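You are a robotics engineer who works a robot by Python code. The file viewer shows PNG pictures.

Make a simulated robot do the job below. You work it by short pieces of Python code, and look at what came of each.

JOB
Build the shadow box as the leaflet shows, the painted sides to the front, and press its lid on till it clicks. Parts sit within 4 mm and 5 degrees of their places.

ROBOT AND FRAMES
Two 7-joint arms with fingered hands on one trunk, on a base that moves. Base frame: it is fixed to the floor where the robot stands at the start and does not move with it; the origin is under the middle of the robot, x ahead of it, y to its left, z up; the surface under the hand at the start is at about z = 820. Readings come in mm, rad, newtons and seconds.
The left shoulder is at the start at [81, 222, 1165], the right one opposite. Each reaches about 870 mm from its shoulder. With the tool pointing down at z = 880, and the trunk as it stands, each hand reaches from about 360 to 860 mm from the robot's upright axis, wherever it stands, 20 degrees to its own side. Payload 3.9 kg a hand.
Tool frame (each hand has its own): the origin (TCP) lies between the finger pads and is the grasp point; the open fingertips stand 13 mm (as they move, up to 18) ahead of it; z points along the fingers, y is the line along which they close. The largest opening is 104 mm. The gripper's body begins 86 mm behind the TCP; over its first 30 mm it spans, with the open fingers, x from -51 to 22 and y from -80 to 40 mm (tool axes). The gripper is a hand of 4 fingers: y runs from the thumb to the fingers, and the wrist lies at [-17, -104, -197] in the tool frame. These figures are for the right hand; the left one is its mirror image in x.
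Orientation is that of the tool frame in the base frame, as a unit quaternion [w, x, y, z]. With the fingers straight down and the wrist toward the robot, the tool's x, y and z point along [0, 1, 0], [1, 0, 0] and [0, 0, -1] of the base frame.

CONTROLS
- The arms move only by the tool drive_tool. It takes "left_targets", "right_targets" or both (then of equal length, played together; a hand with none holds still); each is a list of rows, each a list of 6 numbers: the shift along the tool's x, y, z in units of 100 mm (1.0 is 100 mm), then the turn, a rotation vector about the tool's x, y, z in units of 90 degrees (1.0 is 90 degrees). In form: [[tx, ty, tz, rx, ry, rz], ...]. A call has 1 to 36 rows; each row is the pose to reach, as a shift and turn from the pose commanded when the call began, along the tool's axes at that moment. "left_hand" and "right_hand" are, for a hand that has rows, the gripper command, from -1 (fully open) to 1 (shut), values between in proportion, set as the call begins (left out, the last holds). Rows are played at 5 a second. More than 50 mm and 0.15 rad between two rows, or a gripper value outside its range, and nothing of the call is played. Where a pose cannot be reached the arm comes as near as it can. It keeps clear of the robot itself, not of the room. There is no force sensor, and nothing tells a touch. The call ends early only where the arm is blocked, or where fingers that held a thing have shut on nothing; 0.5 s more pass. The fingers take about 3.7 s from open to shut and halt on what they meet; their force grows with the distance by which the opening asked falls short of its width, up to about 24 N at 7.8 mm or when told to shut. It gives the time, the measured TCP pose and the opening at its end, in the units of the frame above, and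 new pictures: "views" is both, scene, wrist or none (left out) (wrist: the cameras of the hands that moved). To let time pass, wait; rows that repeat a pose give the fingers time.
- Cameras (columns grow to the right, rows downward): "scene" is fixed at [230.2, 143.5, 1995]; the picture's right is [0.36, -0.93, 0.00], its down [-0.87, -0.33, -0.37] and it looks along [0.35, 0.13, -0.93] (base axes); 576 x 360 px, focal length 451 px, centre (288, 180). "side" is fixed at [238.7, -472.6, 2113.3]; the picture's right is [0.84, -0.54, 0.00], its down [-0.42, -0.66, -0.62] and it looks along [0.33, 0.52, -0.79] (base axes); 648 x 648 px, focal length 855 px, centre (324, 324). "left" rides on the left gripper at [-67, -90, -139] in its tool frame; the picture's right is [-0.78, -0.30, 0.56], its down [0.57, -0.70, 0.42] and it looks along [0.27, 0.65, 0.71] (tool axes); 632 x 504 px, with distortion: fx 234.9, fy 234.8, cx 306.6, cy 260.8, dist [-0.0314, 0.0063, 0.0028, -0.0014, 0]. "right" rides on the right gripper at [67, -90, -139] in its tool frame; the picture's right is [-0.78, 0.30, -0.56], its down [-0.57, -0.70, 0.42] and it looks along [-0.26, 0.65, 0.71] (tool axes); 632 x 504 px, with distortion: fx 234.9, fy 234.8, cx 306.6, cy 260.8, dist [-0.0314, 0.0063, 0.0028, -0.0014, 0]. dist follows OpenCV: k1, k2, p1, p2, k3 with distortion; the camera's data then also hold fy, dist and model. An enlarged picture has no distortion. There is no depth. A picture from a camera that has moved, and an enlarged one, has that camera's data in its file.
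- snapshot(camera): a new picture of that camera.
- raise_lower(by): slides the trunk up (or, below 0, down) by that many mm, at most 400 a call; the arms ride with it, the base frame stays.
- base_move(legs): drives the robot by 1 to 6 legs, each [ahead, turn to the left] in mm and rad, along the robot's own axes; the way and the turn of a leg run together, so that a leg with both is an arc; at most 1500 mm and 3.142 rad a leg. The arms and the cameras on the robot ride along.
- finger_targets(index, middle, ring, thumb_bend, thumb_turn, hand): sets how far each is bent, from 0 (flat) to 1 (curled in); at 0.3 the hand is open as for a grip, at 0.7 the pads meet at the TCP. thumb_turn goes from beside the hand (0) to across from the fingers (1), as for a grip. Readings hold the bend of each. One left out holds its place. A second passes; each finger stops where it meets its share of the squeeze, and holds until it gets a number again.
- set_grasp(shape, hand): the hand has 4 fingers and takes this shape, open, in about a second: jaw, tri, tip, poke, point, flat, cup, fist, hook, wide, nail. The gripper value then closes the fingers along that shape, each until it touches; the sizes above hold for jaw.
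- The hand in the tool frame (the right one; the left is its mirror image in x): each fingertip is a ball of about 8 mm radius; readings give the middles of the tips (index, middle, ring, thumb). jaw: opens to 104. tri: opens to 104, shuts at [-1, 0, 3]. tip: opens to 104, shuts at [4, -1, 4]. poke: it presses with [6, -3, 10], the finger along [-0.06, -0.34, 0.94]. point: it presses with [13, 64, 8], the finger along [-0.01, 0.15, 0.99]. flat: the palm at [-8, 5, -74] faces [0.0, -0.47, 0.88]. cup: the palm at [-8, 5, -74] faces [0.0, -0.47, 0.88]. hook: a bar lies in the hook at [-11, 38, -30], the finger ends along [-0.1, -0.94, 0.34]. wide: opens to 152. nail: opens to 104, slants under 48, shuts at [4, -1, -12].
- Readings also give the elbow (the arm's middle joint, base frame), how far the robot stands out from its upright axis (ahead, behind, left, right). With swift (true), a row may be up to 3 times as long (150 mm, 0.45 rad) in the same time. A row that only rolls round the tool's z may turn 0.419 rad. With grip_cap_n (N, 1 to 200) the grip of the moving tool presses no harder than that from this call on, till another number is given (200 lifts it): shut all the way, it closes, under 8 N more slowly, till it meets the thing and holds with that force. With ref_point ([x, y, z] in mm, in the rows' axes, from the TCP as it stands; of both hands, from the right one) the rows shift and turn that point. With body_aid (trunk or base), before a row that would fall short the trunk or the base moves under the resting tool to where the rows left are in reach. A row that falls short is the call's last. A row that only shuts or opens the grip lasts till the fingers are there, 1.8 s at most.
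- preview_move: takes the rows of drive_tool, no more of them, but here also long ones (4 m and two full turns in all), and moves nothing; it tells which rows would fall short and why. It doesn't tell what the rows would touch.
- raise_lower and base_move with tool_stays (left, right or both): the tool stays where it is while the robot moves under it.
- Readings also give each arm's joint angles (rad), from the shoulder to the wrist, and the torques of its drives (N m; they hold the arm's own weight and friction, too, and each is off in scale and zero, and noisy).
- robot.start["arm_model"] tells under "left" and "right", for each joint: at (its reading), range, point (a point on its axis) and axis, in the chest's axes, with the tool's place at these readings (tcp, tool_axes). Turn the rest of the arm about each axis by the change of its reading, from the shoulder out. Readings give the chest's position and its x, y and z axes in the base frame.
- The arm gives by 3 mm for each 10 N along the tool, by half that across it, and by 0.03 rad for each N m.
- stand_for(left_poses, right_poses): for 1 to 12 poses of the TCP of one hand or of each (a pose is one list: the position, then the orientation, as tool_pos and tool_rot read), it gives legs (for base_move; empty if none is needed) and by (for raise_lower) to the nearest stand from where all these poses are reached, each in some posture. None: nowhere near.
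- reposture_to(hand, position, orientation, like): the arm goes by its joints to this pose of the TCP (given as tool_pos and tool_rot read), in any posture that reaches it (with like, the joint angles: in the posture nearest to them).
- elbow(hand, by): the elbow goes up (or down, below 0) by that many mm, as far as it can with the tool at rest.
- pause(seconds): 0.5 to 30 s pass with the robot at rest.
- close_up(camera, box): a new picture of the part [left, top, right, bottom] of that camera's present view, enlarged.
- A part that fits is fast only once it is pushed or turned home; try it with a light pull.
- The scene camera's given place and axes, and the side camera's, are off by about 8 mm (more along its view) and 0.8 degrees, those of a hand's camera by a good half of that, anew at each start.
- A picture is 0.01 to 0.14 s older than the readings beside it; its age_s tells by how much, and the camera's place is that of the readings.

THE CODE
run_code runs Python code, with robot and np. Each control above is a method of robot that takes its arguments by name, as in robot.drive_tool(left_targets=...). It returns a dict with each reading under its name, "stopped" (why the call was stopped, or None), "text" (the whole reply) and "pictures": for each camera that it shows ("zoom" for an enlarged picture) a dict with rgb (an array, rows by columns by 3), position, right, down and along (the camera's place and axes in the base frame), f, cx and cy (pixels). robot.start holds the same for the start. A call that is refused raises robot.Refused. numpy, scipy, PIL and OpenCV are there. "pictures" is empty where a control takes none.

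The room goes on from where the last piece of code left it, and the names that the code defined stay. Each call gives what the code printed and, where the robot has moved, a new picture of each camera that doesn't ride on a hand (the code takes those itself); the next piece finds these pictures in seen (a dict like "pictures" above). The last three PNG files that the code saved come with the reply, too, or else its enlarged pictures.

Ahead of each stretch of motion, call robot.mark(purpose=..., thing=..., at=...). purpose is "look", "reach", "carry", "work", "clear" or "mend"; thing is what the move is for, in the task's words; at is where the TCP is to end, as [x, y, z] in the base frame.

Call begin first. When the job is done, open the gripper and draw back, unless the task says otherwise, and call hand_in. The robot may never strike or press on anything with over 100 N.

Request:
begin()

```text
The code runs in /workdir/runs/start0.
time: 0.0
left_tool_pos: [486.4, 286.1, 1165.0]
left_tool_rot: [0.0, 0.707, 0.707, 0.0]
left_opening: 103.9
left_shape: jaw
left_bend: [0.3, 0.3, 0.3, 0.3, 0.98]
left_fingertips: [[-12.1, 59.1, 3.3], [11.5, 60.1, 4.0], [35.1, 60.4, 0.5], [-0.6, -60.1, 1.4]]
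left_joint angles: [0.541, 1.461, 0.093, 2.3, 1.422, -1.658, 0.859]
left_joint torques: [12.3, 9.85, 5.04, -1.51, -0.9, 0.73, 0.11]
left_elbow: [163.5, 502.9, 1164.7]
right_tool_pos: [571.8, -201.5, 1110.1]
right_tool_rot: [0.0, 0.707, 0.707, 0.0]
right_opening: 103.8
right_shape: jaw
right_bend: [0.3, 0.3, 0.3, 0.3, 0.98]
right_fingertips: [[11.4, 59.1, 2.5], [-10.9, 60.0, 4.0], [-35.0, 58.4, 0.5], [0.2, -59.8, 0.6]]
right_joint angles: [1.037, 1.23, -0.489, 1.794, -1.944, 1.553, -2.478]
right_joint torques: [12.93, 7.26, 9.21, -1.03, 0.35, -0.44, 0.04]
right_elbow: [260.8, -452.7, 1170.5]
trunk travel left (down, up): [-615.0, 325.0]
robot x, y, heading: [1.1, 3.1, 0.002]
stands out: [649.0, 235.0, 574.0, 531.0]
chest position: [0.4, 0.9, 1163.2]
chest axes: [[1.0, 0.0, -0.0002], [0.0, 1.0, 0.0], [0.0002, 0.0, 1.0]]
at 0 s; pictures: scene, side
```

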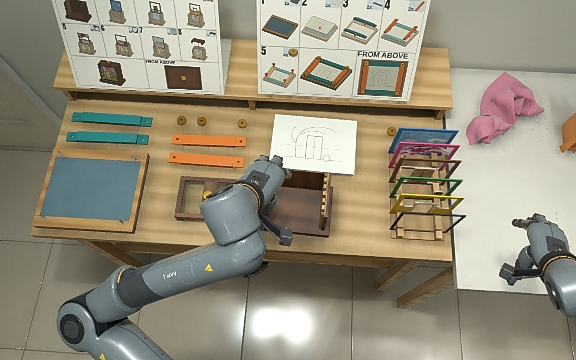

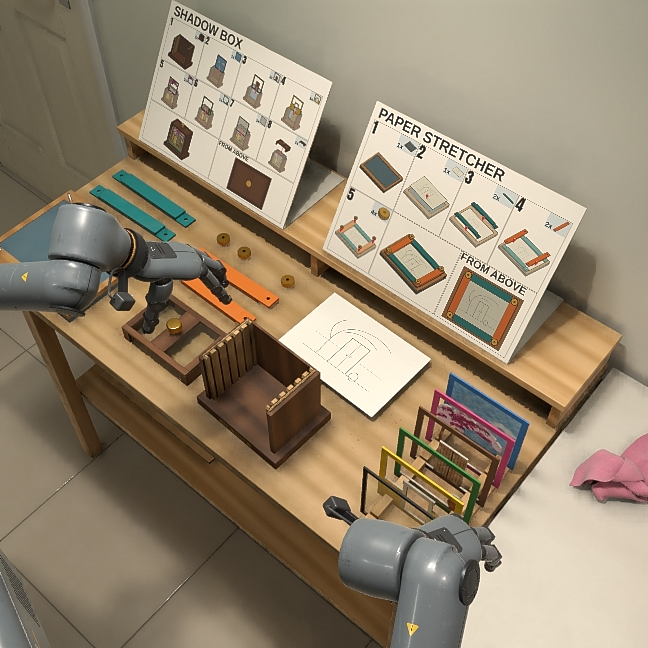

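```python
from PIL import Image
import cv2, json
def save(p,name):
    Image.fromarray(p['rgb']).save(name)
def cu(cam,box,name):
    r=robot.close_up(camera=cam,box=box)
    p=r['pictures']['zoom']; save(p,name); return p
z1=cu('side',[130,0,340,230],'a.png')
z2=cu('scene',[45,0,235,100],'b.png')
z3=cu('side',[340,360,540,540],'c.png')
print(z1['rgb'].shape, {k:v for k,v in z1.items() if k!='rgb'})
print(robot.start.keys())
print(robot.start['arm_model'])
```

```text
(648, 648, 3) {'position': array([ 238.7, -472.6, 2113.3]), 'right': array([ 0.8434, -0.5373,  0.    ]), 'down': array([-0.4218, -0.6621, -0.6195]), 'along': array([ 0.3329,  0.5224, -0.785 ]), 'f': 2409.7, 'cx': 574.7, 'cy': 912.8, 'age_s': 0.037}
dict_keys(['stopped', 'text', 'time', 'left_tool_pos', 'left_tool_rot', 'left_opening', 'left_shape', 'left_bend', 'left_fingertips', 'left_joint angles', 'left_joint torques', 'left_elbow', 'right_tool_pos', 'right_tool_rot', 'right_opening', 'right_shape', 'right_bend', 'right_fingertips', 'right_joint angles', 'right_joint torques', 'right_elbow', 'trunk travel left (down, up)', 'robot x, y, heading', 'stands out', 'chest position', 'chest axes', 'pictures', 'arm_model'])
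{'left': {'at': [0.54035, 1.46067, 0.09215, 2.29982, 1.42209, -1.65806, 0.85853], 'range': [[-1.15192, 2.96706], [-0.40143, 2.56563], [-2.56563, 2.56563], [0.03491, 2.51327], [-2.86234, 2.86234], [-2.00713, 2.00713], [-3.00197, 3.00197]], 'point': [[69.8, 153.5, 0.1], [80.4, 222.2, 2.9], [98.2, 306.9, -1.9], [163.8, 500.6, 3.8], [235.5, 437.4, 64.2], [381.1, 303.0, 199.3], [414.2, 303.0, 155.4]], 'axis': [[0.0001, -0.9553, -0.2955], [0.8574, -0.152, 0.4916], [-0.2052, -0.9771, 0.0556], [0.5489, -0.1619, -0.8201], [-0.4677, 0.7536, -0.4618], [-0.6039, -0.654, -0.4557], [-0.6022, -0.0002, 0.7983]], 'slides': [False, False, False, False, False, False, False], 'tcp': [485.6, 286.2, 2.8], 'tool_axes': [[-0.0005, 1.0, -0.0001], [1.0, 0.0005, 0.0005], [0.0005, -0.0001, -1.0]]}, 'right': {'at': [1.03673, 1.22976, -0.48869, 1.79472, -1.94482, 1.55352, -2.47889], 'range': [[-1.15192, 2.96706], [-0.40143, 2.56563], [-2.56563, 2.56563], [0.03491, 2.51327], [-2.86234, 2.86234], [-2.00713, 2.00713], [-3.00197, 3.00197]], 'point': [[69.8, -153.6, 0.1], [87.5, -220.1, 9.7], [132.1, -294.3, 5.0], [259.4, -454.5, 7.8], [349.2, -409.4, 59.6], [467.2, -218.3, 143.5], [500.3, -218.2, 99.6]], 'axis': [[-0.0001, -0.9553, 0.2955], [-0.5089, -0.2543, -0.8224], [0.5147, -0.8557, -0.0539], [-0.3702, -0.2785, 0.8862], [0.6397, 0.6153, 0.4606], [-0.4918, 0.7882, -0.3699], [0.6017, 0.0006, -0.7987]], 'slides': [False, False, False, False, False, False, False], 'tcp': [571.6, -201.4, -53.0], 'tool_axes': [[-0.0004, 1.0, 0.0004], [1.0, 0.0004, -0.0002], [-0.0002, 0.0004, -1.0]]}}
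at 0 s; pictures: a.png, b.png, c.png
```

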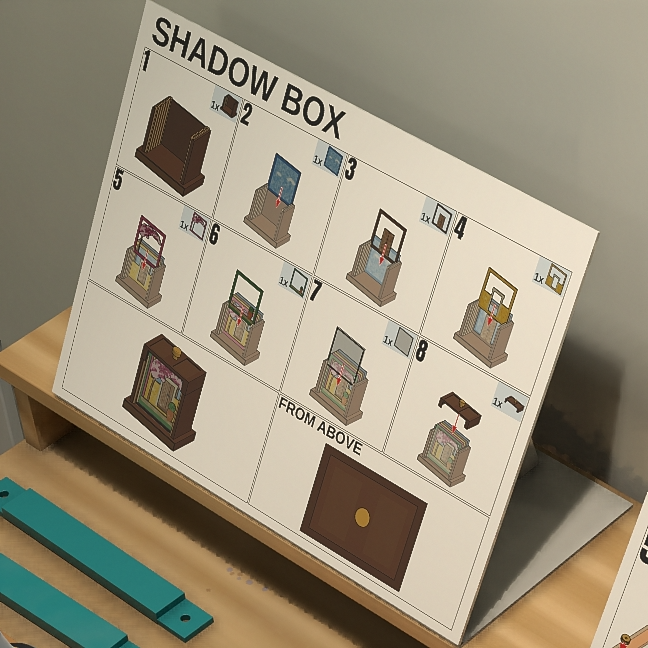

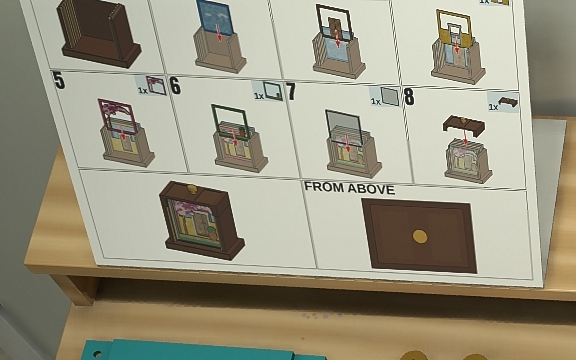

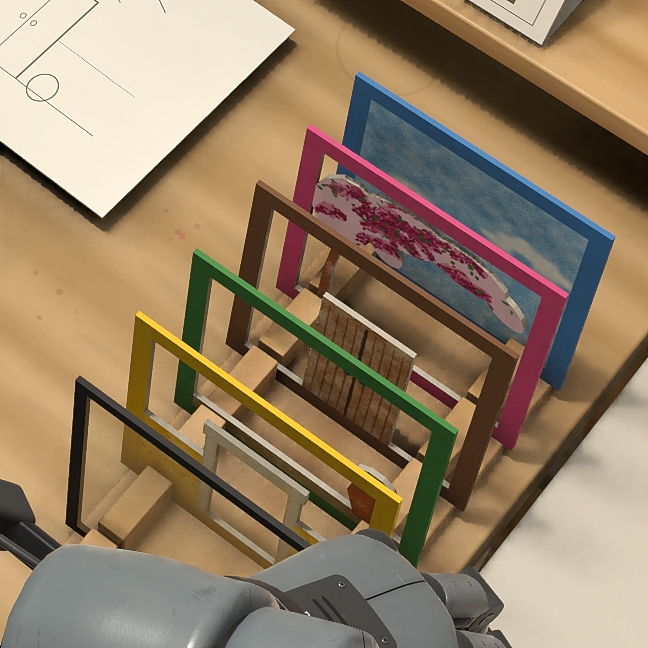

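```python
z1=cu('side',[160,15,250,105],'a.png')
z2=cu('side',[235,60,325,150],'b.png')
z3=cu('side',[150,70,250,170],'c.png')
```

```text
at 0 s; pictures: a.png, b.png, c.png
```

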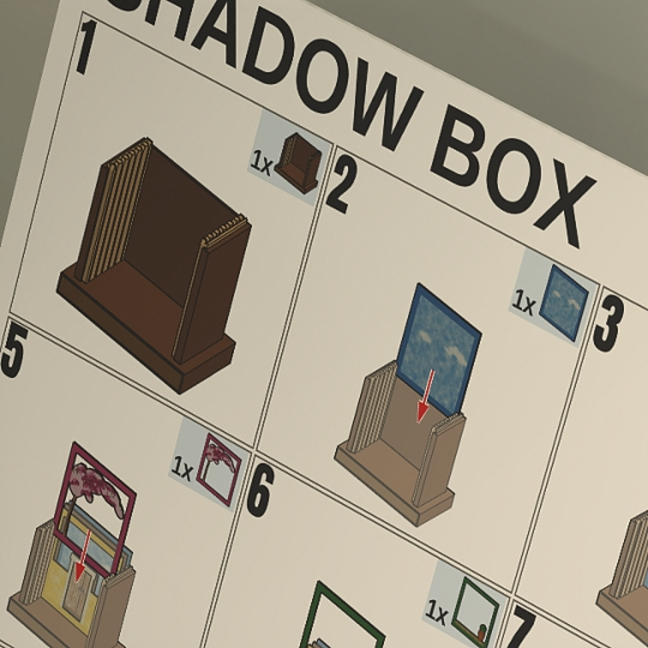

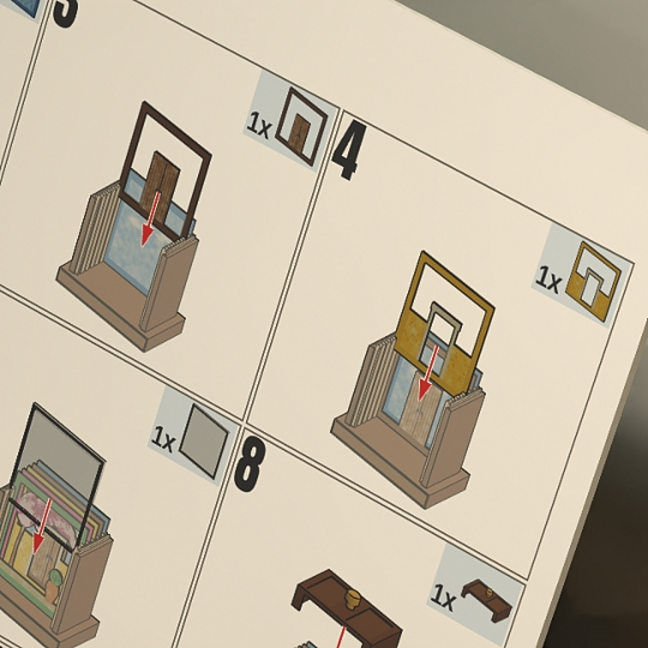

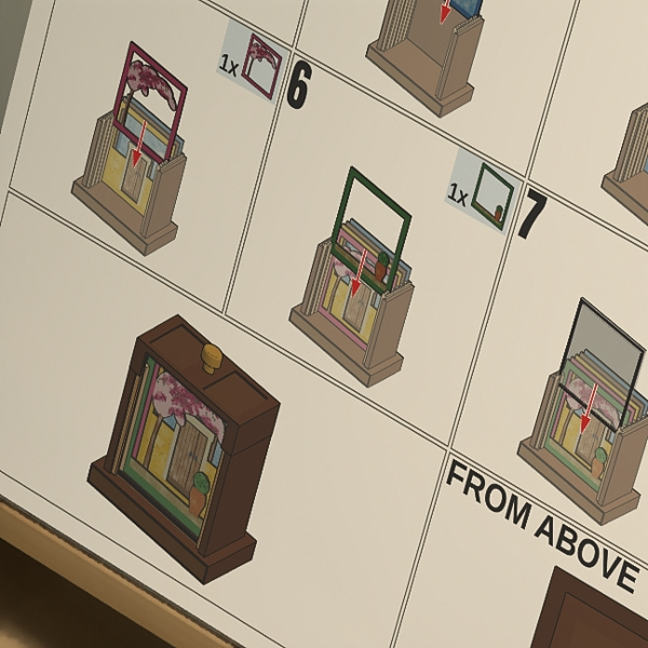

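```python
z1=cu('side',[185,310,345,470],'a.png')
z2=cu('side',[110,280,240,410],'b.png')
z3=cu('scene',[340,120,532,240],'c.png')
```

```text
at 0 s; pictures: a.png, b.png, c.png
```

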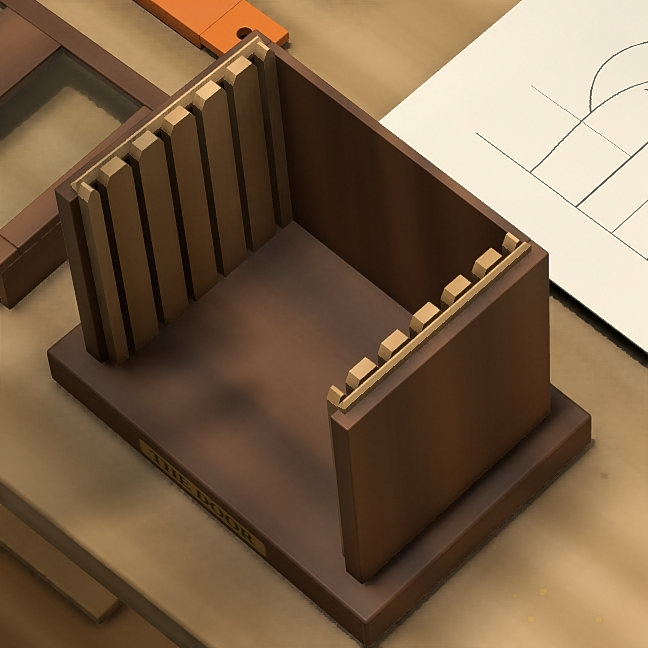

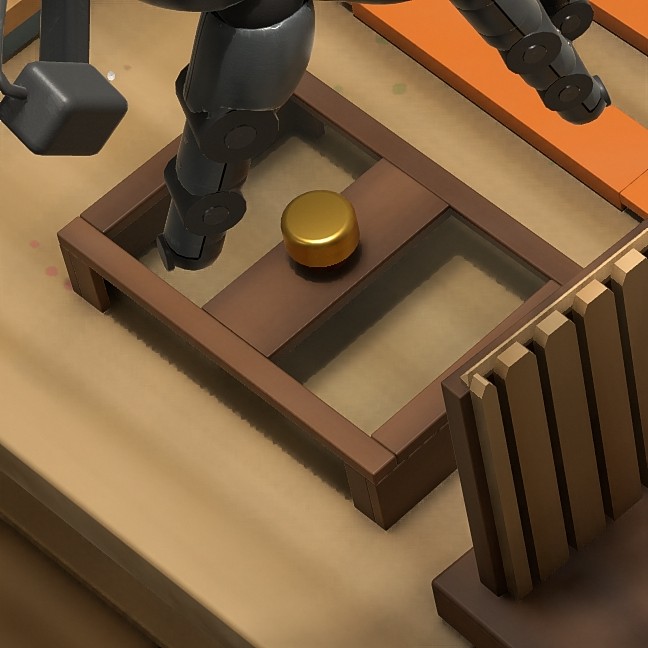

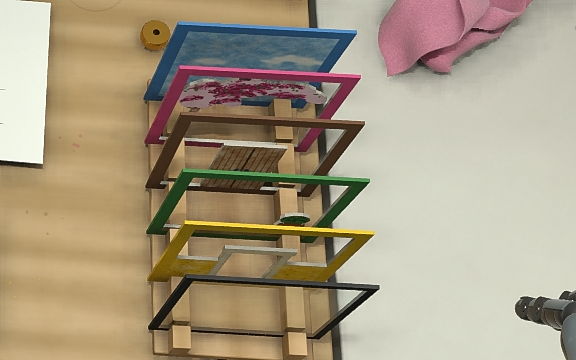

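```python
pl=robot.snapshot(camera='left')['pictures']['left']; save(pl,'a.png')
pr=robot.snapshot(camera='right')['pictures']['right']; save(pr,'b.png')
print({k:v for k,v in pl.items() if k!='rgb'})
print({k:v for k,v in pr.items() if k!='rgb'})
z3=cu('scene',[165,140,357,260],'c.png')
for c in ['scene','side']:
    print({k:v for k,v in robot.start['pictures'][c].items() if k!='rgb'})
```

```text
{'position': array([ 395.8,  219.2, 1305.1]), 'right': array([-0.294 , -0.7762, -0.5578]), 'down': array([-0.7017,  0.5715, -0.4254]), 'along': array([ 0.649 ,  0.2663, -0.7127]), 'f': 234.9, 'cx': 306.6, 'cy': 260.8, 'fy': 234.8, 'dist': array([-0.0314,  0.0063,  0.0028, -0.0014,  0.    ]), 'model': 'radial', 'age_s': 0.049}
{'position': array([ 482.7, -134.4, 1245.9]), 'right': array([ 0.2972, -0.7761,  0.5562]), 'down': array([-0.7015, -0.5727, -0.4243]), 'along': array([ 0.6478, -0.264 , -0.7146]), 'f': 234.9, 'cx': 306.6, 'cy': 260.8, 'fy': 234.8, 'dist': array([-0.0314,  0.0063,  0.0028, -0.0014,  0.    ]), 'model': 'radial', 'age_s': 0.035}
{'position': array([ 230.2,  143.5, 1995. ]), 'right': array([ 0.3564, -0.9343,  0.    ]), 'down': array([-0.8665, -0.3305, -0.374 ]), 'along': array([ 0.3495,  0.1333, -0.9274]), 'f': 451.1, 'cx': 288.0, 'cy': 180.0, 'age_s': 0.024}
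{'position': array([ 238.7, -472.6, 2113.3]), 'right': array([ 0.8434, -0.5373,  0.    ]), 'down': array([-0.4218, -0.6621, -0.6195]), 'along': array([ 0.3329,  0.5224, -0.785 ]), 'f': 855.3, 'cx': 324.0, 'cy': 324.0, 'age_s': 0.037}
at 0 s; pictures: a.png, b.png, c.png
```

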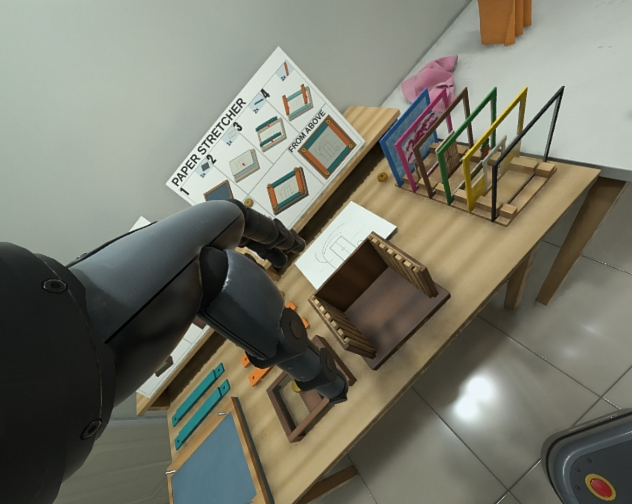

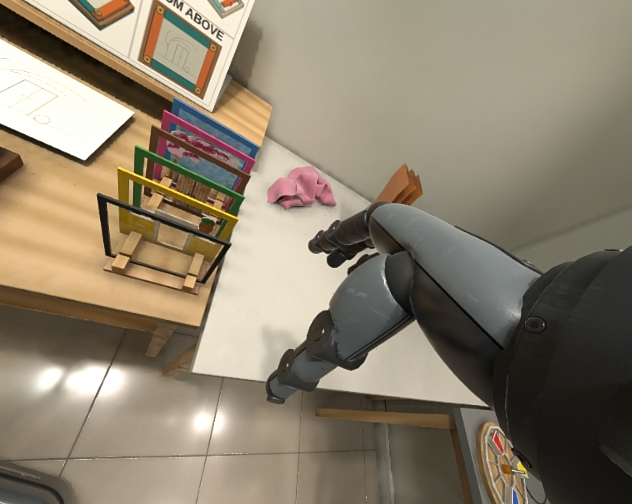

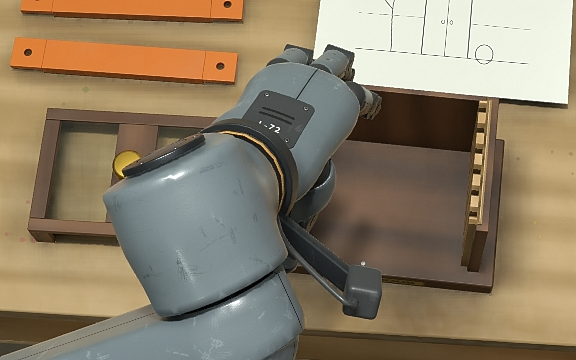

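```python
from scipy.spatial.transform import Rotation as Rot
from scipy.optimize import least_squares
from PIL import ImageDraw
def ray(p,u,v):
    if 'dist' in p:
        K=np.array([[p['f'],0,p['cx']],[0,p['fy'],p['cy']],[0,0,1]])
        x,y=cv2.undistortPoints(np.array([[[u,v]]],float),K,np.array(p['dist'],float))[0,0]
    else:
        x=(u-p['cx'])/p['f']; y=(v-p['cy'])/p.get('fy',p['f'])
    d=p['right']*x+p['down']*y+p['along']; return np.array(p['position'],float), d/np.linalg.norm(d)
def proj(p,X):
    X=np.atleast_2d(X)-p['position']
    c=np.stack([X@p['right'],X@p['down'],X@p['along']],1)
    if 'dist' in p:
        K=np.array([[p['f'],0,p['cx']],[0,p['fy'],p['cy']],[0,0,1]])
        return cv2.projectPoints(c,np.zeros(3),np.zeros(3),K,np.array(p['dist'],float))[0][:,0]
    return np.stack([c[:,0]/c[:,2]*p['f']+p['cx'],c[:,1]/c[:,2]*p.get('fy',p['f'])+p['cy']],1)
def onz(p,u,v,z):
    o,d=ray(p,u,v); return o+d*(z-o[2])/d[2]
def tri(obs):
    A=np.zeros((3,3));b=np.zeros(3); rs=[ray(*o) for o in obs]
    for o,d in rs:
        M=np.eye(3)-np.outer(d,d);A+=M;b+=M@o
    X=np.linalg.solve(A,b)
    return X,[np.linalg.norm(np.cross(X-o,d)) for o,d in rs]
np.set_printoptions(precision=2,suppress=True,linewidth=160)
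P={}
P['side_rack']=cu('side',[355,365,535,545],'a.png')
P['left_rack']=cu('left',[375,75,575,235],'b.png')
P['right_rack']=cu('right',[60,90,320,298],'c.png')
for k in P: print(k,{a:b for a,b in P[k].items() if a!='rgb'},P[k]['rgb'].shape)
```

```text
side_rack {'position': array([ 238.7, -472.6, 2113.3]), 'right': array([ 0.84, -0.54,  0.  ]), 'down': array([-0.42, -0.66, -0.62]), 'along': array([ 0.33,  0.52, -0.79]), 'f': 3079.1, 'cx': -111.6, 'cy': -147.6, 'age_s': 0.037} (648, 648, 3)
left_rack {'position': array([ 395.8,  219.2, 1305.1]), 'right': array([-0.29, -0.78, -0.56]), 'down': array([-0.7 ,  0.57, -0.43]), 'along': array([ 0.65,  0.27, -0.71]), 'f': 694.9, 'cx': -203.2, 'cy': 581.1, 'age_s': 0.049} (504, 632, 3)
right_rack {'position': array([ 482.7, -134.4, 1245.9]), 'right': array([ 0.3 , -0.78,  0.56]), 'down': array([-0.7 , -0.57, -0.42]), 'along': array([ 0.65, -0.26, -0.71]), 'f': 548.6, 'cx': 598.0, 'cy': 417.0, 'age_s': 0.035} (504, 632, 3)
at 0 s; pictures: a.png, b.png, c.png
```

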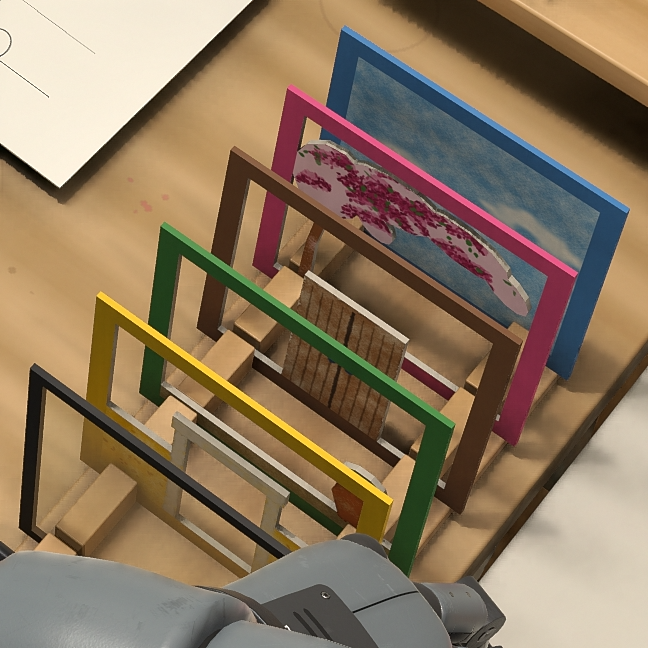

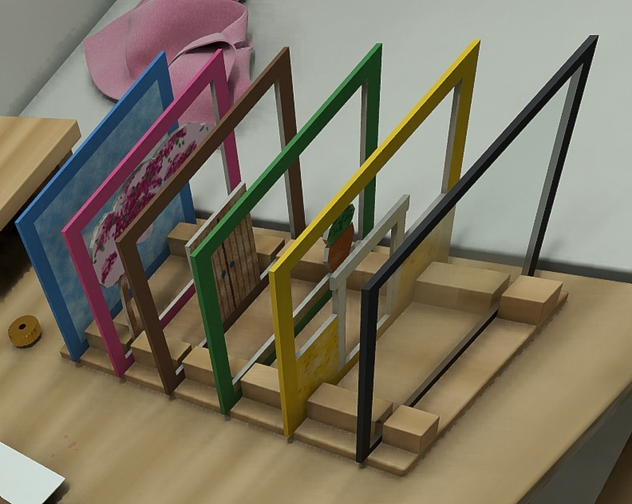

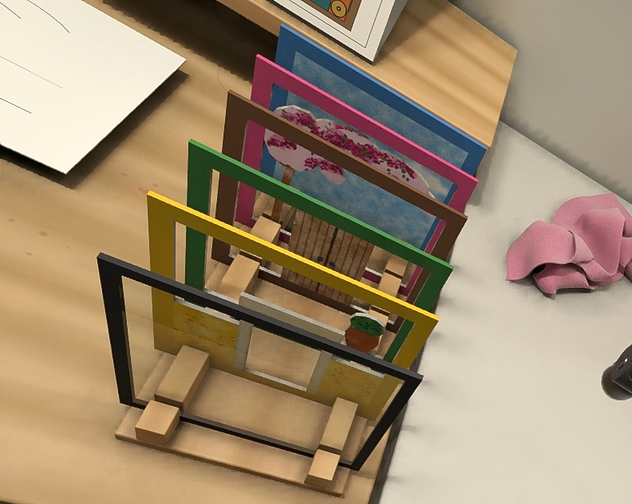

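```python
names=['blue','pink','brown','green','yellow','black']
sL=[(345,28),(290,88),(233,149),(164,225),(100,294),(34,366)]
sR=[(628,210),(576,275),(520,341),(453,425),(391,499),None]
lL=[(18,220),(65,231),(119,241),(195,256),(275,272),(368,290)]
lR=[(163,51),(221,49),(287,47),(379,43),(476,40),(594,36)]
rL=[(281,25),(256,56),(228,92),(190,141),(148,194),(98,257)]
rR=[(488,148),(477,180),(467,217),(453,267),(438,318),(422,377)]
for i,n in enumerate(names):
    a,ea=tri([(P['side_rack'],*sL[i]),(P['left_rack'],*lL[i]),(P['right_rack'],*rL[i])])
    o=[(P['left_rack'],*lR[i]),(P['right_rack'],*rR[i])]
    if sR[i]: o.append((P['side_rack'],*sR[i]))
    b,eb=tri(o)
    print(n,a,b,np.linalg.norm(a-b),np.array(ea),np.array(eb),np.degrees(np.arctan2((b-a)[0],-(b-a)[1])))
P['scene_rack']=cu('scene',[345,120,537,240],'a.png')
P['left_box']=cu('left',[290,225,470,375],'b.png')
P['side_box']=cu('side',[185,310,345,470],'c.png')
```

```text
blue [839.18  84.6  980.27] [882.97 -56.7  980.92] 147.93095816251062 [2.4  1.93 2.96] [1.87 3.67 2.66] 17.21900612122108
pink [799.44  72.61 979.06] [842.8  -68.84 980.71] 147.95827923195063 [2.4  1.63 2.76] [1.56 2.8  2.02] 17.04406258308024
brown [759.07  60.01 978.98] [802.32 -81.21 980.83] 147.70290417906205 [2.71 1.74 3.09] [1.56 3.35 2.48] 17.03019866071942
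green [711.2   44.77 978.6 ] [754.37 -96.41 980.84] 147.64352946148674 [2.83 1.08 2.95] [1.88 3.26 2.37] 17.00227378385589
yellow [668.26  31.49 978.18] [ 711.8  -109.28  980.94] 147.37812999178905 [3.03 0.74 3.04] [1.63 3.47 2.51] 17.188516399837194
black [625.62  18.25 977.89] [ 672.35 -125.92  976.74] 151.55946702665034 [3.05 1.03 3.18] [0.99 0.99] 17.95814258587433
at 0 s; pictures: a.png, b.png, c.png
```

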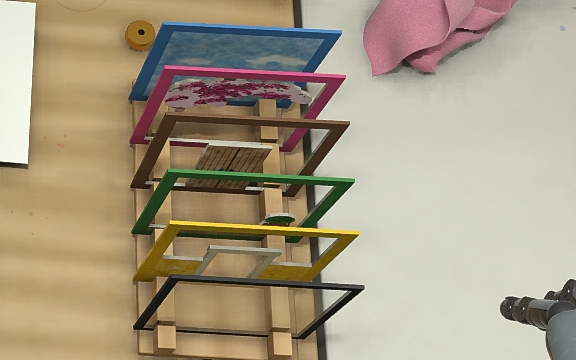

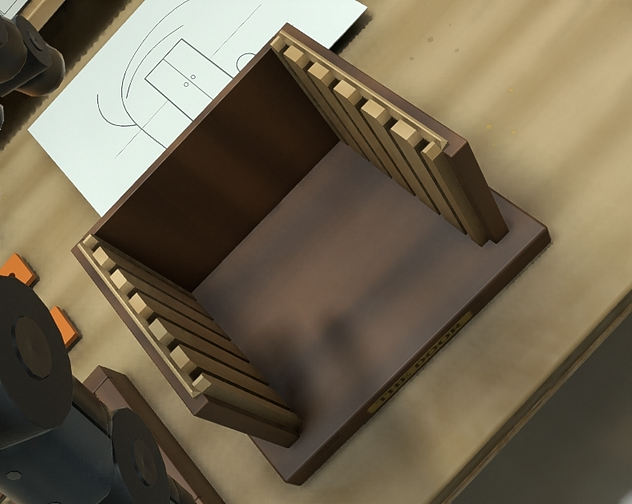

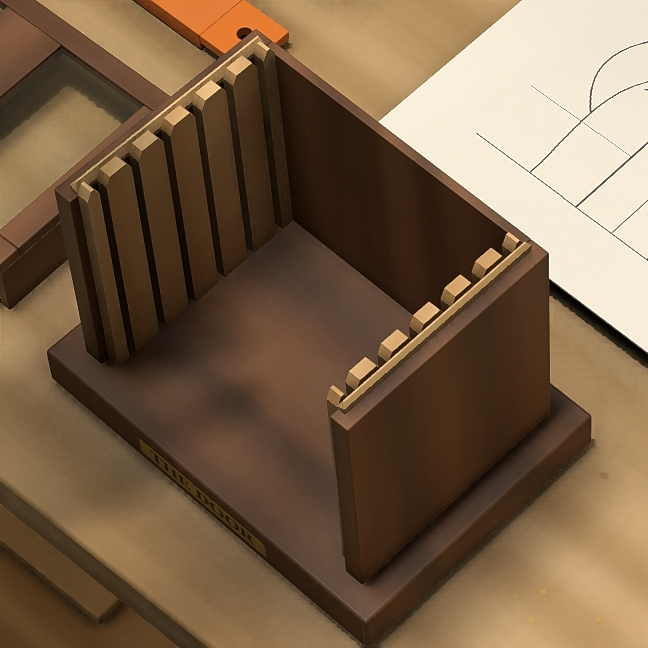

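```python
bs={'wBL':(256,30),'wFL':(56,186),'wBR':(549,253),'wFR':(346,429),'bFL':(47,350),'bFR':(364,622),'gFR':(365,647),'gFL':(51,377),'iBL':(294,221)}
bl={'wBL':(71,250),'wFL':(195,415),'wBR':(287,22),'wFR':(467,141),'bFL':(285,481),'bFR':(546,226),'gFR':(551,241),'gFL':(299,485),'iBL':(192,292)}
B={}
for k in bs:
    X,e=tri([(P['side_box'],*bs[k]),(P['left_box'],*bl[k])]);B[k]=X;print(k,X,np.array(e))
for a,b in [('wBL','wBR'),('wFL','wFR'),('wFL','wBL'),('wFR','wBR'),('bFL','bFR')]:
    d=B[b]-B[a];print(a,b,np.linalg.norm(d),np.degrees(np.arctan2(d[1],d[0])))
def big(p,name,s=2,crop=None):
    im=Image.fromarray(p['rgb'])
    if crop: im=im.crop(crop)
    im.resize((int(im.width*s),int(im.height*s)),Image.BICUBIC).save(name)
P['side_boxL']=cu('side',[185,305,293,413],'a.png');big(P['side_boxL'],'a.png',2,(60,40,460,400))
P['side_boxR']=cu('side',[240,340,348,448],'b.png');big(P['side_boxR'],'b.png',2,(120,130,520,490))
P['left_boxR']=cu('left',[362,228,437,288],'c.png')
```

```text
wBL [622.68 371.85 968.75] [0.73 0.73]
wFL [512.56 342.89 969.58] [0.3 0.3]
wBR [665.99 208.02 968.13] [0.64 0.64]
wFR [554.86 179.49 968.65] [0.65 0.65]
bFL [498.95 354.31 846.08] [0.65 0.65]
bFR [547.75 163.55 847.82] [1.1 1.1]
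gFR [547.16 164.11 825.83] [0.79 0.79]
gFL [498.12 353.66 826.16] [0.79 0.79]
iBL [623.64 355.57 847.93] [0.59 0.59]
wBL wBR 169.46023620745657 -75.1933277466025
wFL wFR 168.7911471079404 -75.48577138539484
wFL wBL 113.86494950839541 14.73252560907376
wFR wBR 114.72743886750307 14.397107326575881
bFL bFR 196.9017788653355 -75.65203782435913
at 0 s; pictures: a.png, b.png, c.png
```

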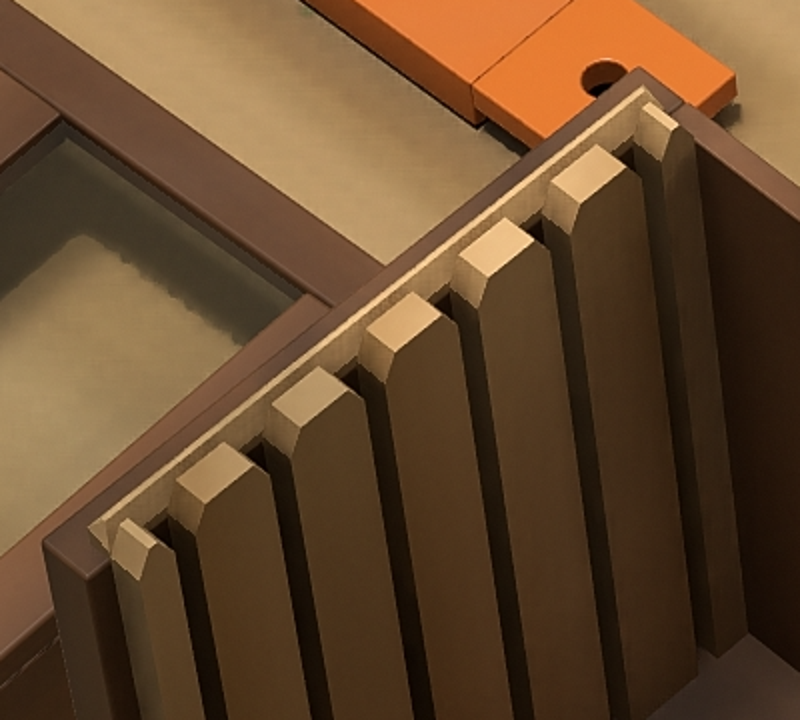

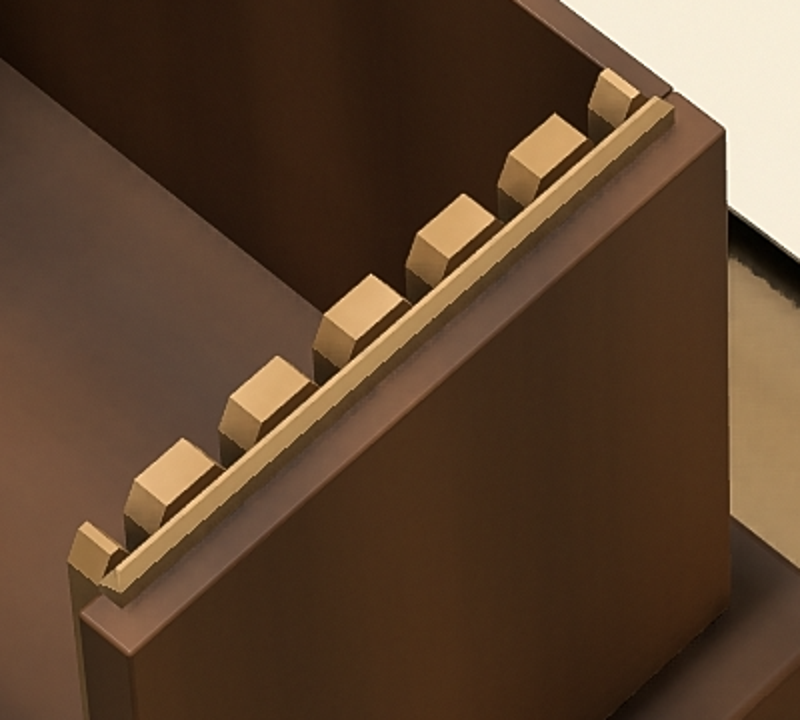

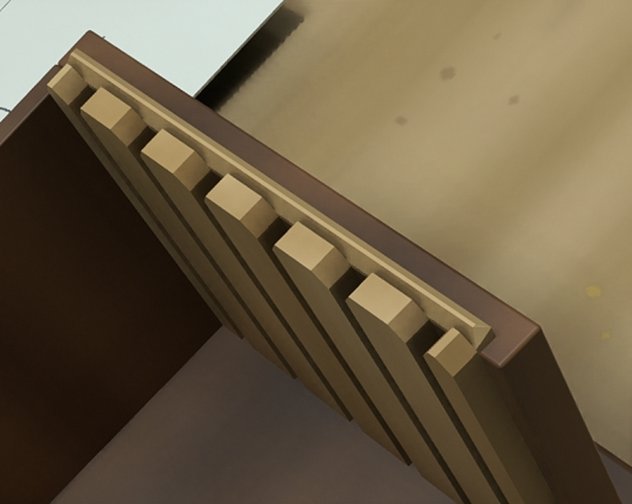

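```python
r=robot.snapshot(camera='left'); print(r['text']); print(r.keys())
def Rdown(yaw_deg):
    return Rot.from_euler('z',yaw_deg,degrees=True).as_matrix()@np.array([[0,1,0],[1,0,0],[0,0,-1.]])
def q_of(R):
    x,y,z,w=Rot.from_matrix(R).as_quat(); return [w,x,y,z]
def R_of(q): return Rot.from_quat([q[1],q[2],q[3],q[0]]).as_matrix()
poses=[[861,14,975]+q_of(Rdown(17)),[861,14,1040]+q_of(Rdown(17)),[648,-53,975]+q_of(Rdown(17)),[630,286,1140]+q_of(Rdown(14.5)),[545,264,1140]+q_of(Rdown(14.5)),[545,264,1000]+q_of(Rdown(14.5))]
print(robot.stand_for(left_poses=poses)['text'])
print(robot.stand_for(right_poses=poses)['text'])
P['side_hand']=cu('side',[130,235,238,343],'a.png')
P['scene_rhand']=cu('scene',[480,195,576,255],'b.png')
P['right_fing']=cu('right',[220,200,470,410],'c.png')
```

```text
taken
dict_keys(['stopped', 'text', 'taken', 'pictures'])
legs: [[0.0, -0.588], [270.4, 0.0], [0.0, 0.588]]
by: 0.0
legs: [[0.0, 0.321], [237.2, 0.0], [0.0, -0.321]]
by: 0.0
at 0 s; pictures: scene, side, a.png, b.png, c.png
```

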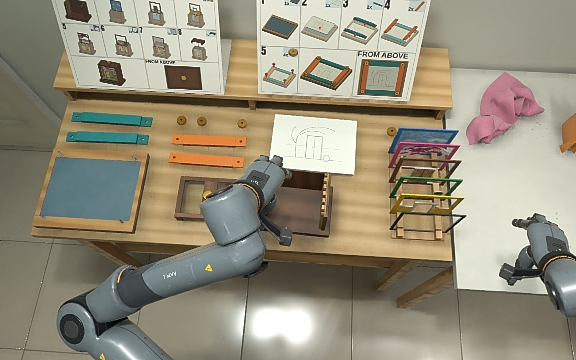

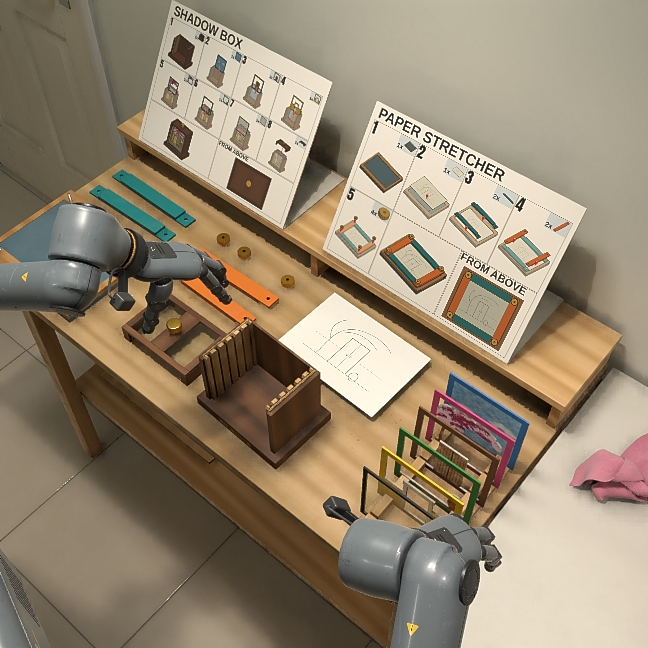

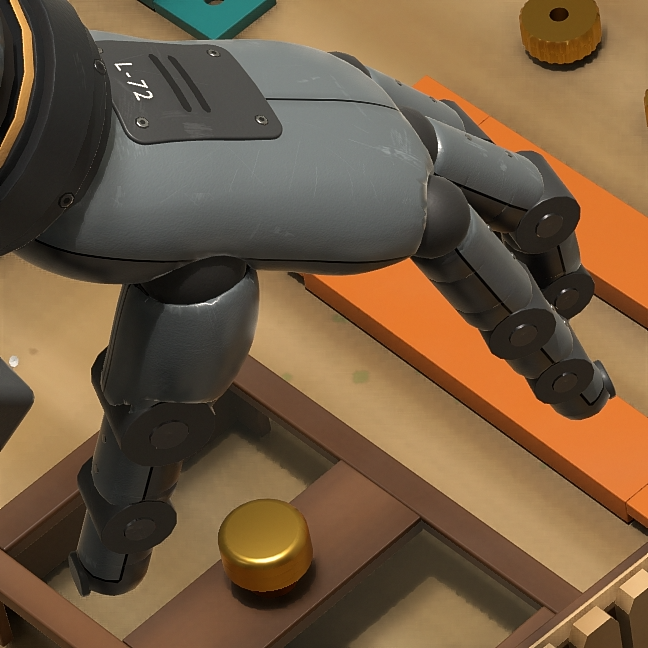

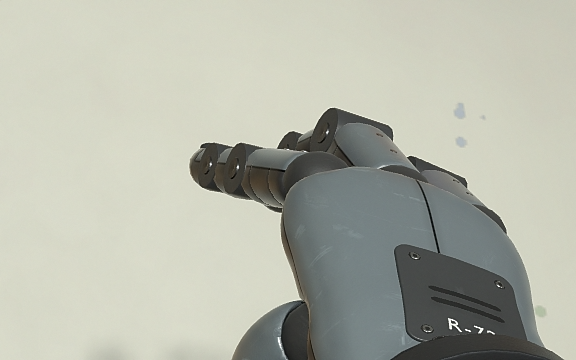

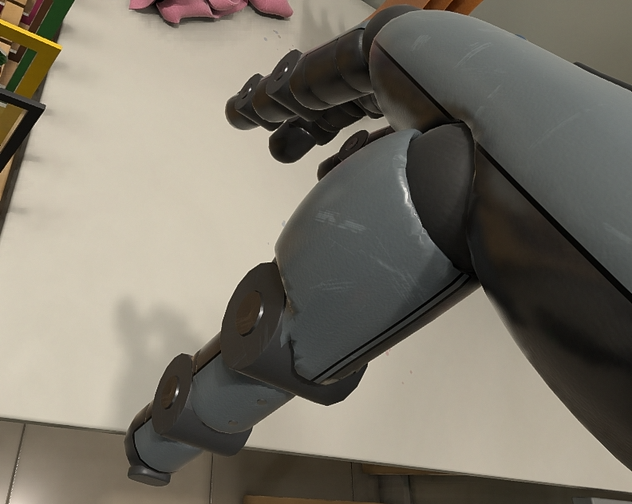

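```python
AM=robot.start['arm_model']
def fk(h,q,full=False):
    m=AM[h]; R=np.eye(3); t=np.zeros(3); pts=[]
    for i in range(7):
        p=np.array(m['point'][i]); a=np.array(m['axis'][i]); a=a/np.linalg.norm(a)
        pts.append(R@p+t)
        Ri=Rot.from_rotvec(a*(q[i]-m['at'][i])).as_matrix()
        t=R@(p-Ri@p)+t; R=R@Ri
    Rt=R@np.array(m['tool_axes']).T; pt=R@np.array(m['tcp'])+t
    return (pt,Rt,pts) if full else (pt,Rt)
def ik(h,p,R,q0,w=0.5):
    rg=np.array(AM[h]['range'])
    def f(q):
        a,b=fk(h,q); return np.r_[a-p,300*Rot.from_matrix(b@R.T).as_rotvec(),w*(q-q0)]
    s=least_squares(f,np.clip(q0,rg[:,0]+.021,rg[:,1]-.021),bounds=(rg[:,0]+.02,rg[:,1]-.02))
    return s.x,np.linalg.norm(s.fun[:6])
def tochest(p,R,stand):
    x,y,hd,dz=stand; Rz=Rot.from_euler('z',hd,degrees=True).as_matrix()
    return Rz.T@(np.array(p)-[x,y,1163.2+dz]),Rz.T@R
tg=[([861,14,975],17),([861,14,1040],17),([648,-53,975],17),([648,-53,1140],17),([630,286,1140],14.5),([545,264,1140],14.5),([545,264,1000],14.5),([540,450,890],14.5)]
for h in ['left','right']:
  for stand in [(0,0,0,0),(0,0,0,150),(120,0,0,100),(150,0,15,100),(150,-40,15,150),(150,60,15,150)]:
    out=[]
    for p,yw in tg:
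        q,e=ik(h,*tochest(p,Rdown(yw),stand),np.array(AM[h]['at']))
        rg=np.array(AM[h]['range']); mg=np.minimum(q-rg[:,0],rg[:,1]-q)
        out.append('%.0f/%.2f(j%d)'%(e,mg.min(),mg.argmin()))
    print(h,stand,out)
sc=seen['scene'];sd=seen['side']
print('table front',onz(sc,31,235,825),onz(sc,452,262,825),'white',onz(sc,457,289,750))
print('base',onz(pl,545,450,300),onz(pl,600,412,300),onz(pl,600,488,300),onz(pr,65,490,300),onz(pr,30,466,300))
print('legs',onz(pl,542,302,0),onz(pr,150,355,0),onz(sd,95,455,0))
```

```text
left (0, 0, 0, 0) ['48/0.33(j3)', '49/0.33(j3)', '0/0.31(j5)', '0/0.15(j5)', '0/0.29(j5)', '0/0.22(j5)', '0/0.24(j3)', '0/0.52(j3)']
left (0, 0, 0, 150) ['66/0.33(j3)', '54/0.33(j3)', '0/0.56(j5)', '0/0.29(j5)', '0/0.53(j5)', '0/0.24(j3)', '0/0.38(j3)', '0/0.79(j3)']
left (120, 0, 0, 100) ['0/0.65(j1)', '0/0.60(j5)', '0/0.20(j5)', '0/0.02(j5)', '0/0.13(j3)', '40/0.02(j5)', '0/0.02(j3)', '0/0.35(j3)']
left (150, 0, 15, 100) ['0/0.26(j1)', '0/0.33(j1)', '0/0.26(j5)', '0/0.05(j5)', '0/0.22(j3)', '19/0.02(j3)', '0/0.02(j3)', '0/0.39(j3)']
left (150, -40, 15, 150) ['0/0.32(j1)', '0/0.40(j1)', '0/0.35(j5)', '0/0.10(j5)', '0/0.24(j3)', '0/0.02(j3)', '0/0.10(j3)', '0/0.58(j3)']
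left (150, 60, 15, 150) ['19/0.02(j1)', '8/0.05(j1)', '0/0.29(j1)', '0/0.13(j5)', '0/0.22(j3)', '12/0.02(j5)', '0/0.11(j3)', '0/0.43(j3)']
right (0, 0, 0, 0) ['66/0.02(j6)', '68/0.02(j6)', '0/0.35(j6)', '0/0.27(j6)', '16/0.02(j4)', '0/0.40(j1)', '0/0.38(j1)', '91/0.02(j1)']
right (0, 0, 0, 150) ['82/0.02(j6)', '72/0.02(j6)', '0/0.36(j6)', '0/0.34(j6)', '3/0.02(j4)', '0/0.38(j1)', '0/0.22(j4)', '126/0.02(j1)']
right (120, 0, 0, 100) ['0/0.12(j6)', '0/0.14(j6)', '0/0.49(j4)', '0/0.51(j5)', '0/0.34(j1)', '0/0.30(j5)', '0/0.25(j4)', '90/0.02(j1)']
right (150, 0, 15, 100) ['0/0.41(j6)', '0/0.40(j6)', '0/0.28(j3)', '0/0.28(j3)', '0/0.28(j5)', '0/0.11(j5)', '0/0.24(j4)', '27/0.02(j1)']
right (150, -40, 15, 150) ['0/0.46(j6)', '0/0.45(j6)', '0/0.33(j4)', '0/0.29(j3)', '0/0.38(j5)', '0/0.20(j5)', '0/0.14(j4)', '72/0.02(j1)']
right (150, 60, 15, 150) ['0/0.33(j6)', '0/0.33(j6)', '0/0.30(j3)', '0/0.22(j3)', '0/0.29(j5)', '0/0.11(j5)', '0/0.14(j4)', '0/0.02(j4)']
table front [279.27 895.39 825.  ] [ 608.17 -169.69  825.  ] white [ 564.94 -219.3   750.  ]
base [248.26 172.01 300.  ] [279.46   5.99 300.  ] [162.12 125.47 300.  ] [ 281.25 -143.36  300.  ] [300.86 -46.9  300.  ]
legs [ 606.79 -196.25    0.  ] [ 644.16 -107.03    0.  ] [340.73 884.05   0.  ]
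at 0 s; pictures: none, as the robot has not moved
```

```python
def rows_to(p0,R0,poses):
    return [list(np.r_[R0.T@(np.array(p)-p0)/100,Rot.from_matrix(R0.T@R).as_rotvec()/(np.pi/2)]) for p,R in poses]
def arc(s,deg):
    a=np.radians(deg); return (s*np.sin(a)/a, s*(1-np.cos(a))/a, deg)
p0=np.array(robot.start['right_tool_pos']);R0=Rdown(0)
path=[([861,14,1010],17),([861,14,975],17),([861,14,1140],17),([630,286,1140],14.5),([630,286,1010],14.5),([630,286,1050],14.5),([648,-53,1020],17),([648,-53,975],17),([648,-53,1140],17),([545,264,1140],14.5),([545,264,1000],14.5)]
for s,deg,dz in [(110,15,100),(130,17,150),(110,22,150),(130,25,150),(110,17,200)]:
    st=arc(s,deg)+(dz,)
    ps=[]
    for p,yw in path:
        a,b=tochest(p,Rdown(yw),st); ps.append((a+[0,0,1163.2],b))
    r=robot.preview_move(right_targets=rows_to(p0,R0,ps))
    print((s,deg,dz),r['text'])
    out=[];q=np.array(AM['right']['at'])
    for p,yw in path:
        q,e=ik('right',*tochest(p,Rdown(yw),st),q)
        rg=np.array(AM['right']['range']); mg=np.minimum(q-rg[:,0],rg[:,1]-q)
        out.append('%.0f/%.2f(j%d)e%.1f'%(e,mg.min(),mg.argmin(),q[3]))
    print(out)
```

```text
(110, 15, 100) every row is in reach
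right fingertips at the last pose, as now bent (base frame): [[545.0, 140.0, 896.0], [546.0, 117.0, 895.0], [544.0, 93.0, 899.0], [426.0, 129.0, 898.0]]
['0/0.26(j6)e1.2', '0/0.26(j6)e1.1', '0/0.22(j6)e1.2', '0/0.33(j5)e1.4', '0/0.33(j4)e1.4', '0/0.38(j4)e1.4', '0/0.38(j3)e2.1', '0/0.40(j3)e2.1', '0/0.40(j3)e2.1', '0/0.31(j5)e1.6', '0/0.48(j5)e1.6']
(130, 17, 150) every row is in reach
right fingertips at the last pose, as now bent (base frame): [[530.0, 122.0, 846.0], [530.0, 99.0, 845.0], [527.0, 75.0, 849.0], [410.0, 115.0, 848.0]]
['0/0.34(j6)e1.3', '0/0.34(j6)e1.2', '0/0.31(j6)e1.3', '0/0.32(j5)e1.5', '0/0.25(j4)e1.5', '0/0.29(j4)e1.5', '0/0.31(j3)e2.2', '0/0.36(j3)e2.2', '0/0.28(j3)e2.2', '0/0.33(j5)e1.7', '0/0.44(j4)e1.7']
(110, 22, 150) every row is in reach
right fingertips at the last pose, as now bent (base frame): [[557.0, 66.0, 846.0], [555.0, 43.0, 845.0], [551.0, 19.0, 849.0], [437.0, 70.0, 848.0]]
['0/0.31(j6)e1.2', '0/0.31(j6)e1.2', '0/0.28(j6)e1.3', '0/0.32(j5)e1.6', '0/0.25(j4)e1.5', '0/0.30(j4)e1.5', '0/0.32(j3)e2.2', '0/0.37(j3)e2.1', '0/0.29(j3)e2.2', '0/0.36(j5)e1.8', '0/0.47(j4)e1.7']
(130, 25, 150) every row is in reach
right fingertips at the last pose, as now bent (base frame): [[540.0, 38.0, 846.0], [536.0, 15.0, 845.0], [531.0, -8.0, 849.0], [420.0, 48.0, 848.0]]
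['0/0.39(j6)e1.4', '0/0.39(j6)e1.3', '0/0.35(j6)e1.5', '0/0.27(j5)e1.7', '0/0.25(j4)e1.6', '0/0.31(j4)e1.7', '0/0.22(j3)e2.3', '0/0.26(j3)e2.2', '0/0.18(j3)e2.3', '0/0.36(j5)e1.9', '0/0.51(j4)e1.8']
(110, 17, 200) every row is in reach
right fingertips at the last pose, as now bent (base frame): [[549.0, 119.0, 796.0], [549.0, 96.0, 795.0], [547.0, 72.0, 799.0], [430.0, 112.0, 798.0]]
['0/0.27(j6)e1.1', '0/0.25(j6)e1.0', '0/0.27(j6)e1.2', '0/0.31(j4)e1.4', '0/0.17(j4)e1.3', '0/0.21(j4)e1.4', '0/0.44(j3)e2.1', '0/0.38(j4)e2.0', '0/0.35(j3)e2.2', '0/0.36(j5)e1.7', '0/0.29(j4)e1.6']
at 0 s; pictures: scene, side
```

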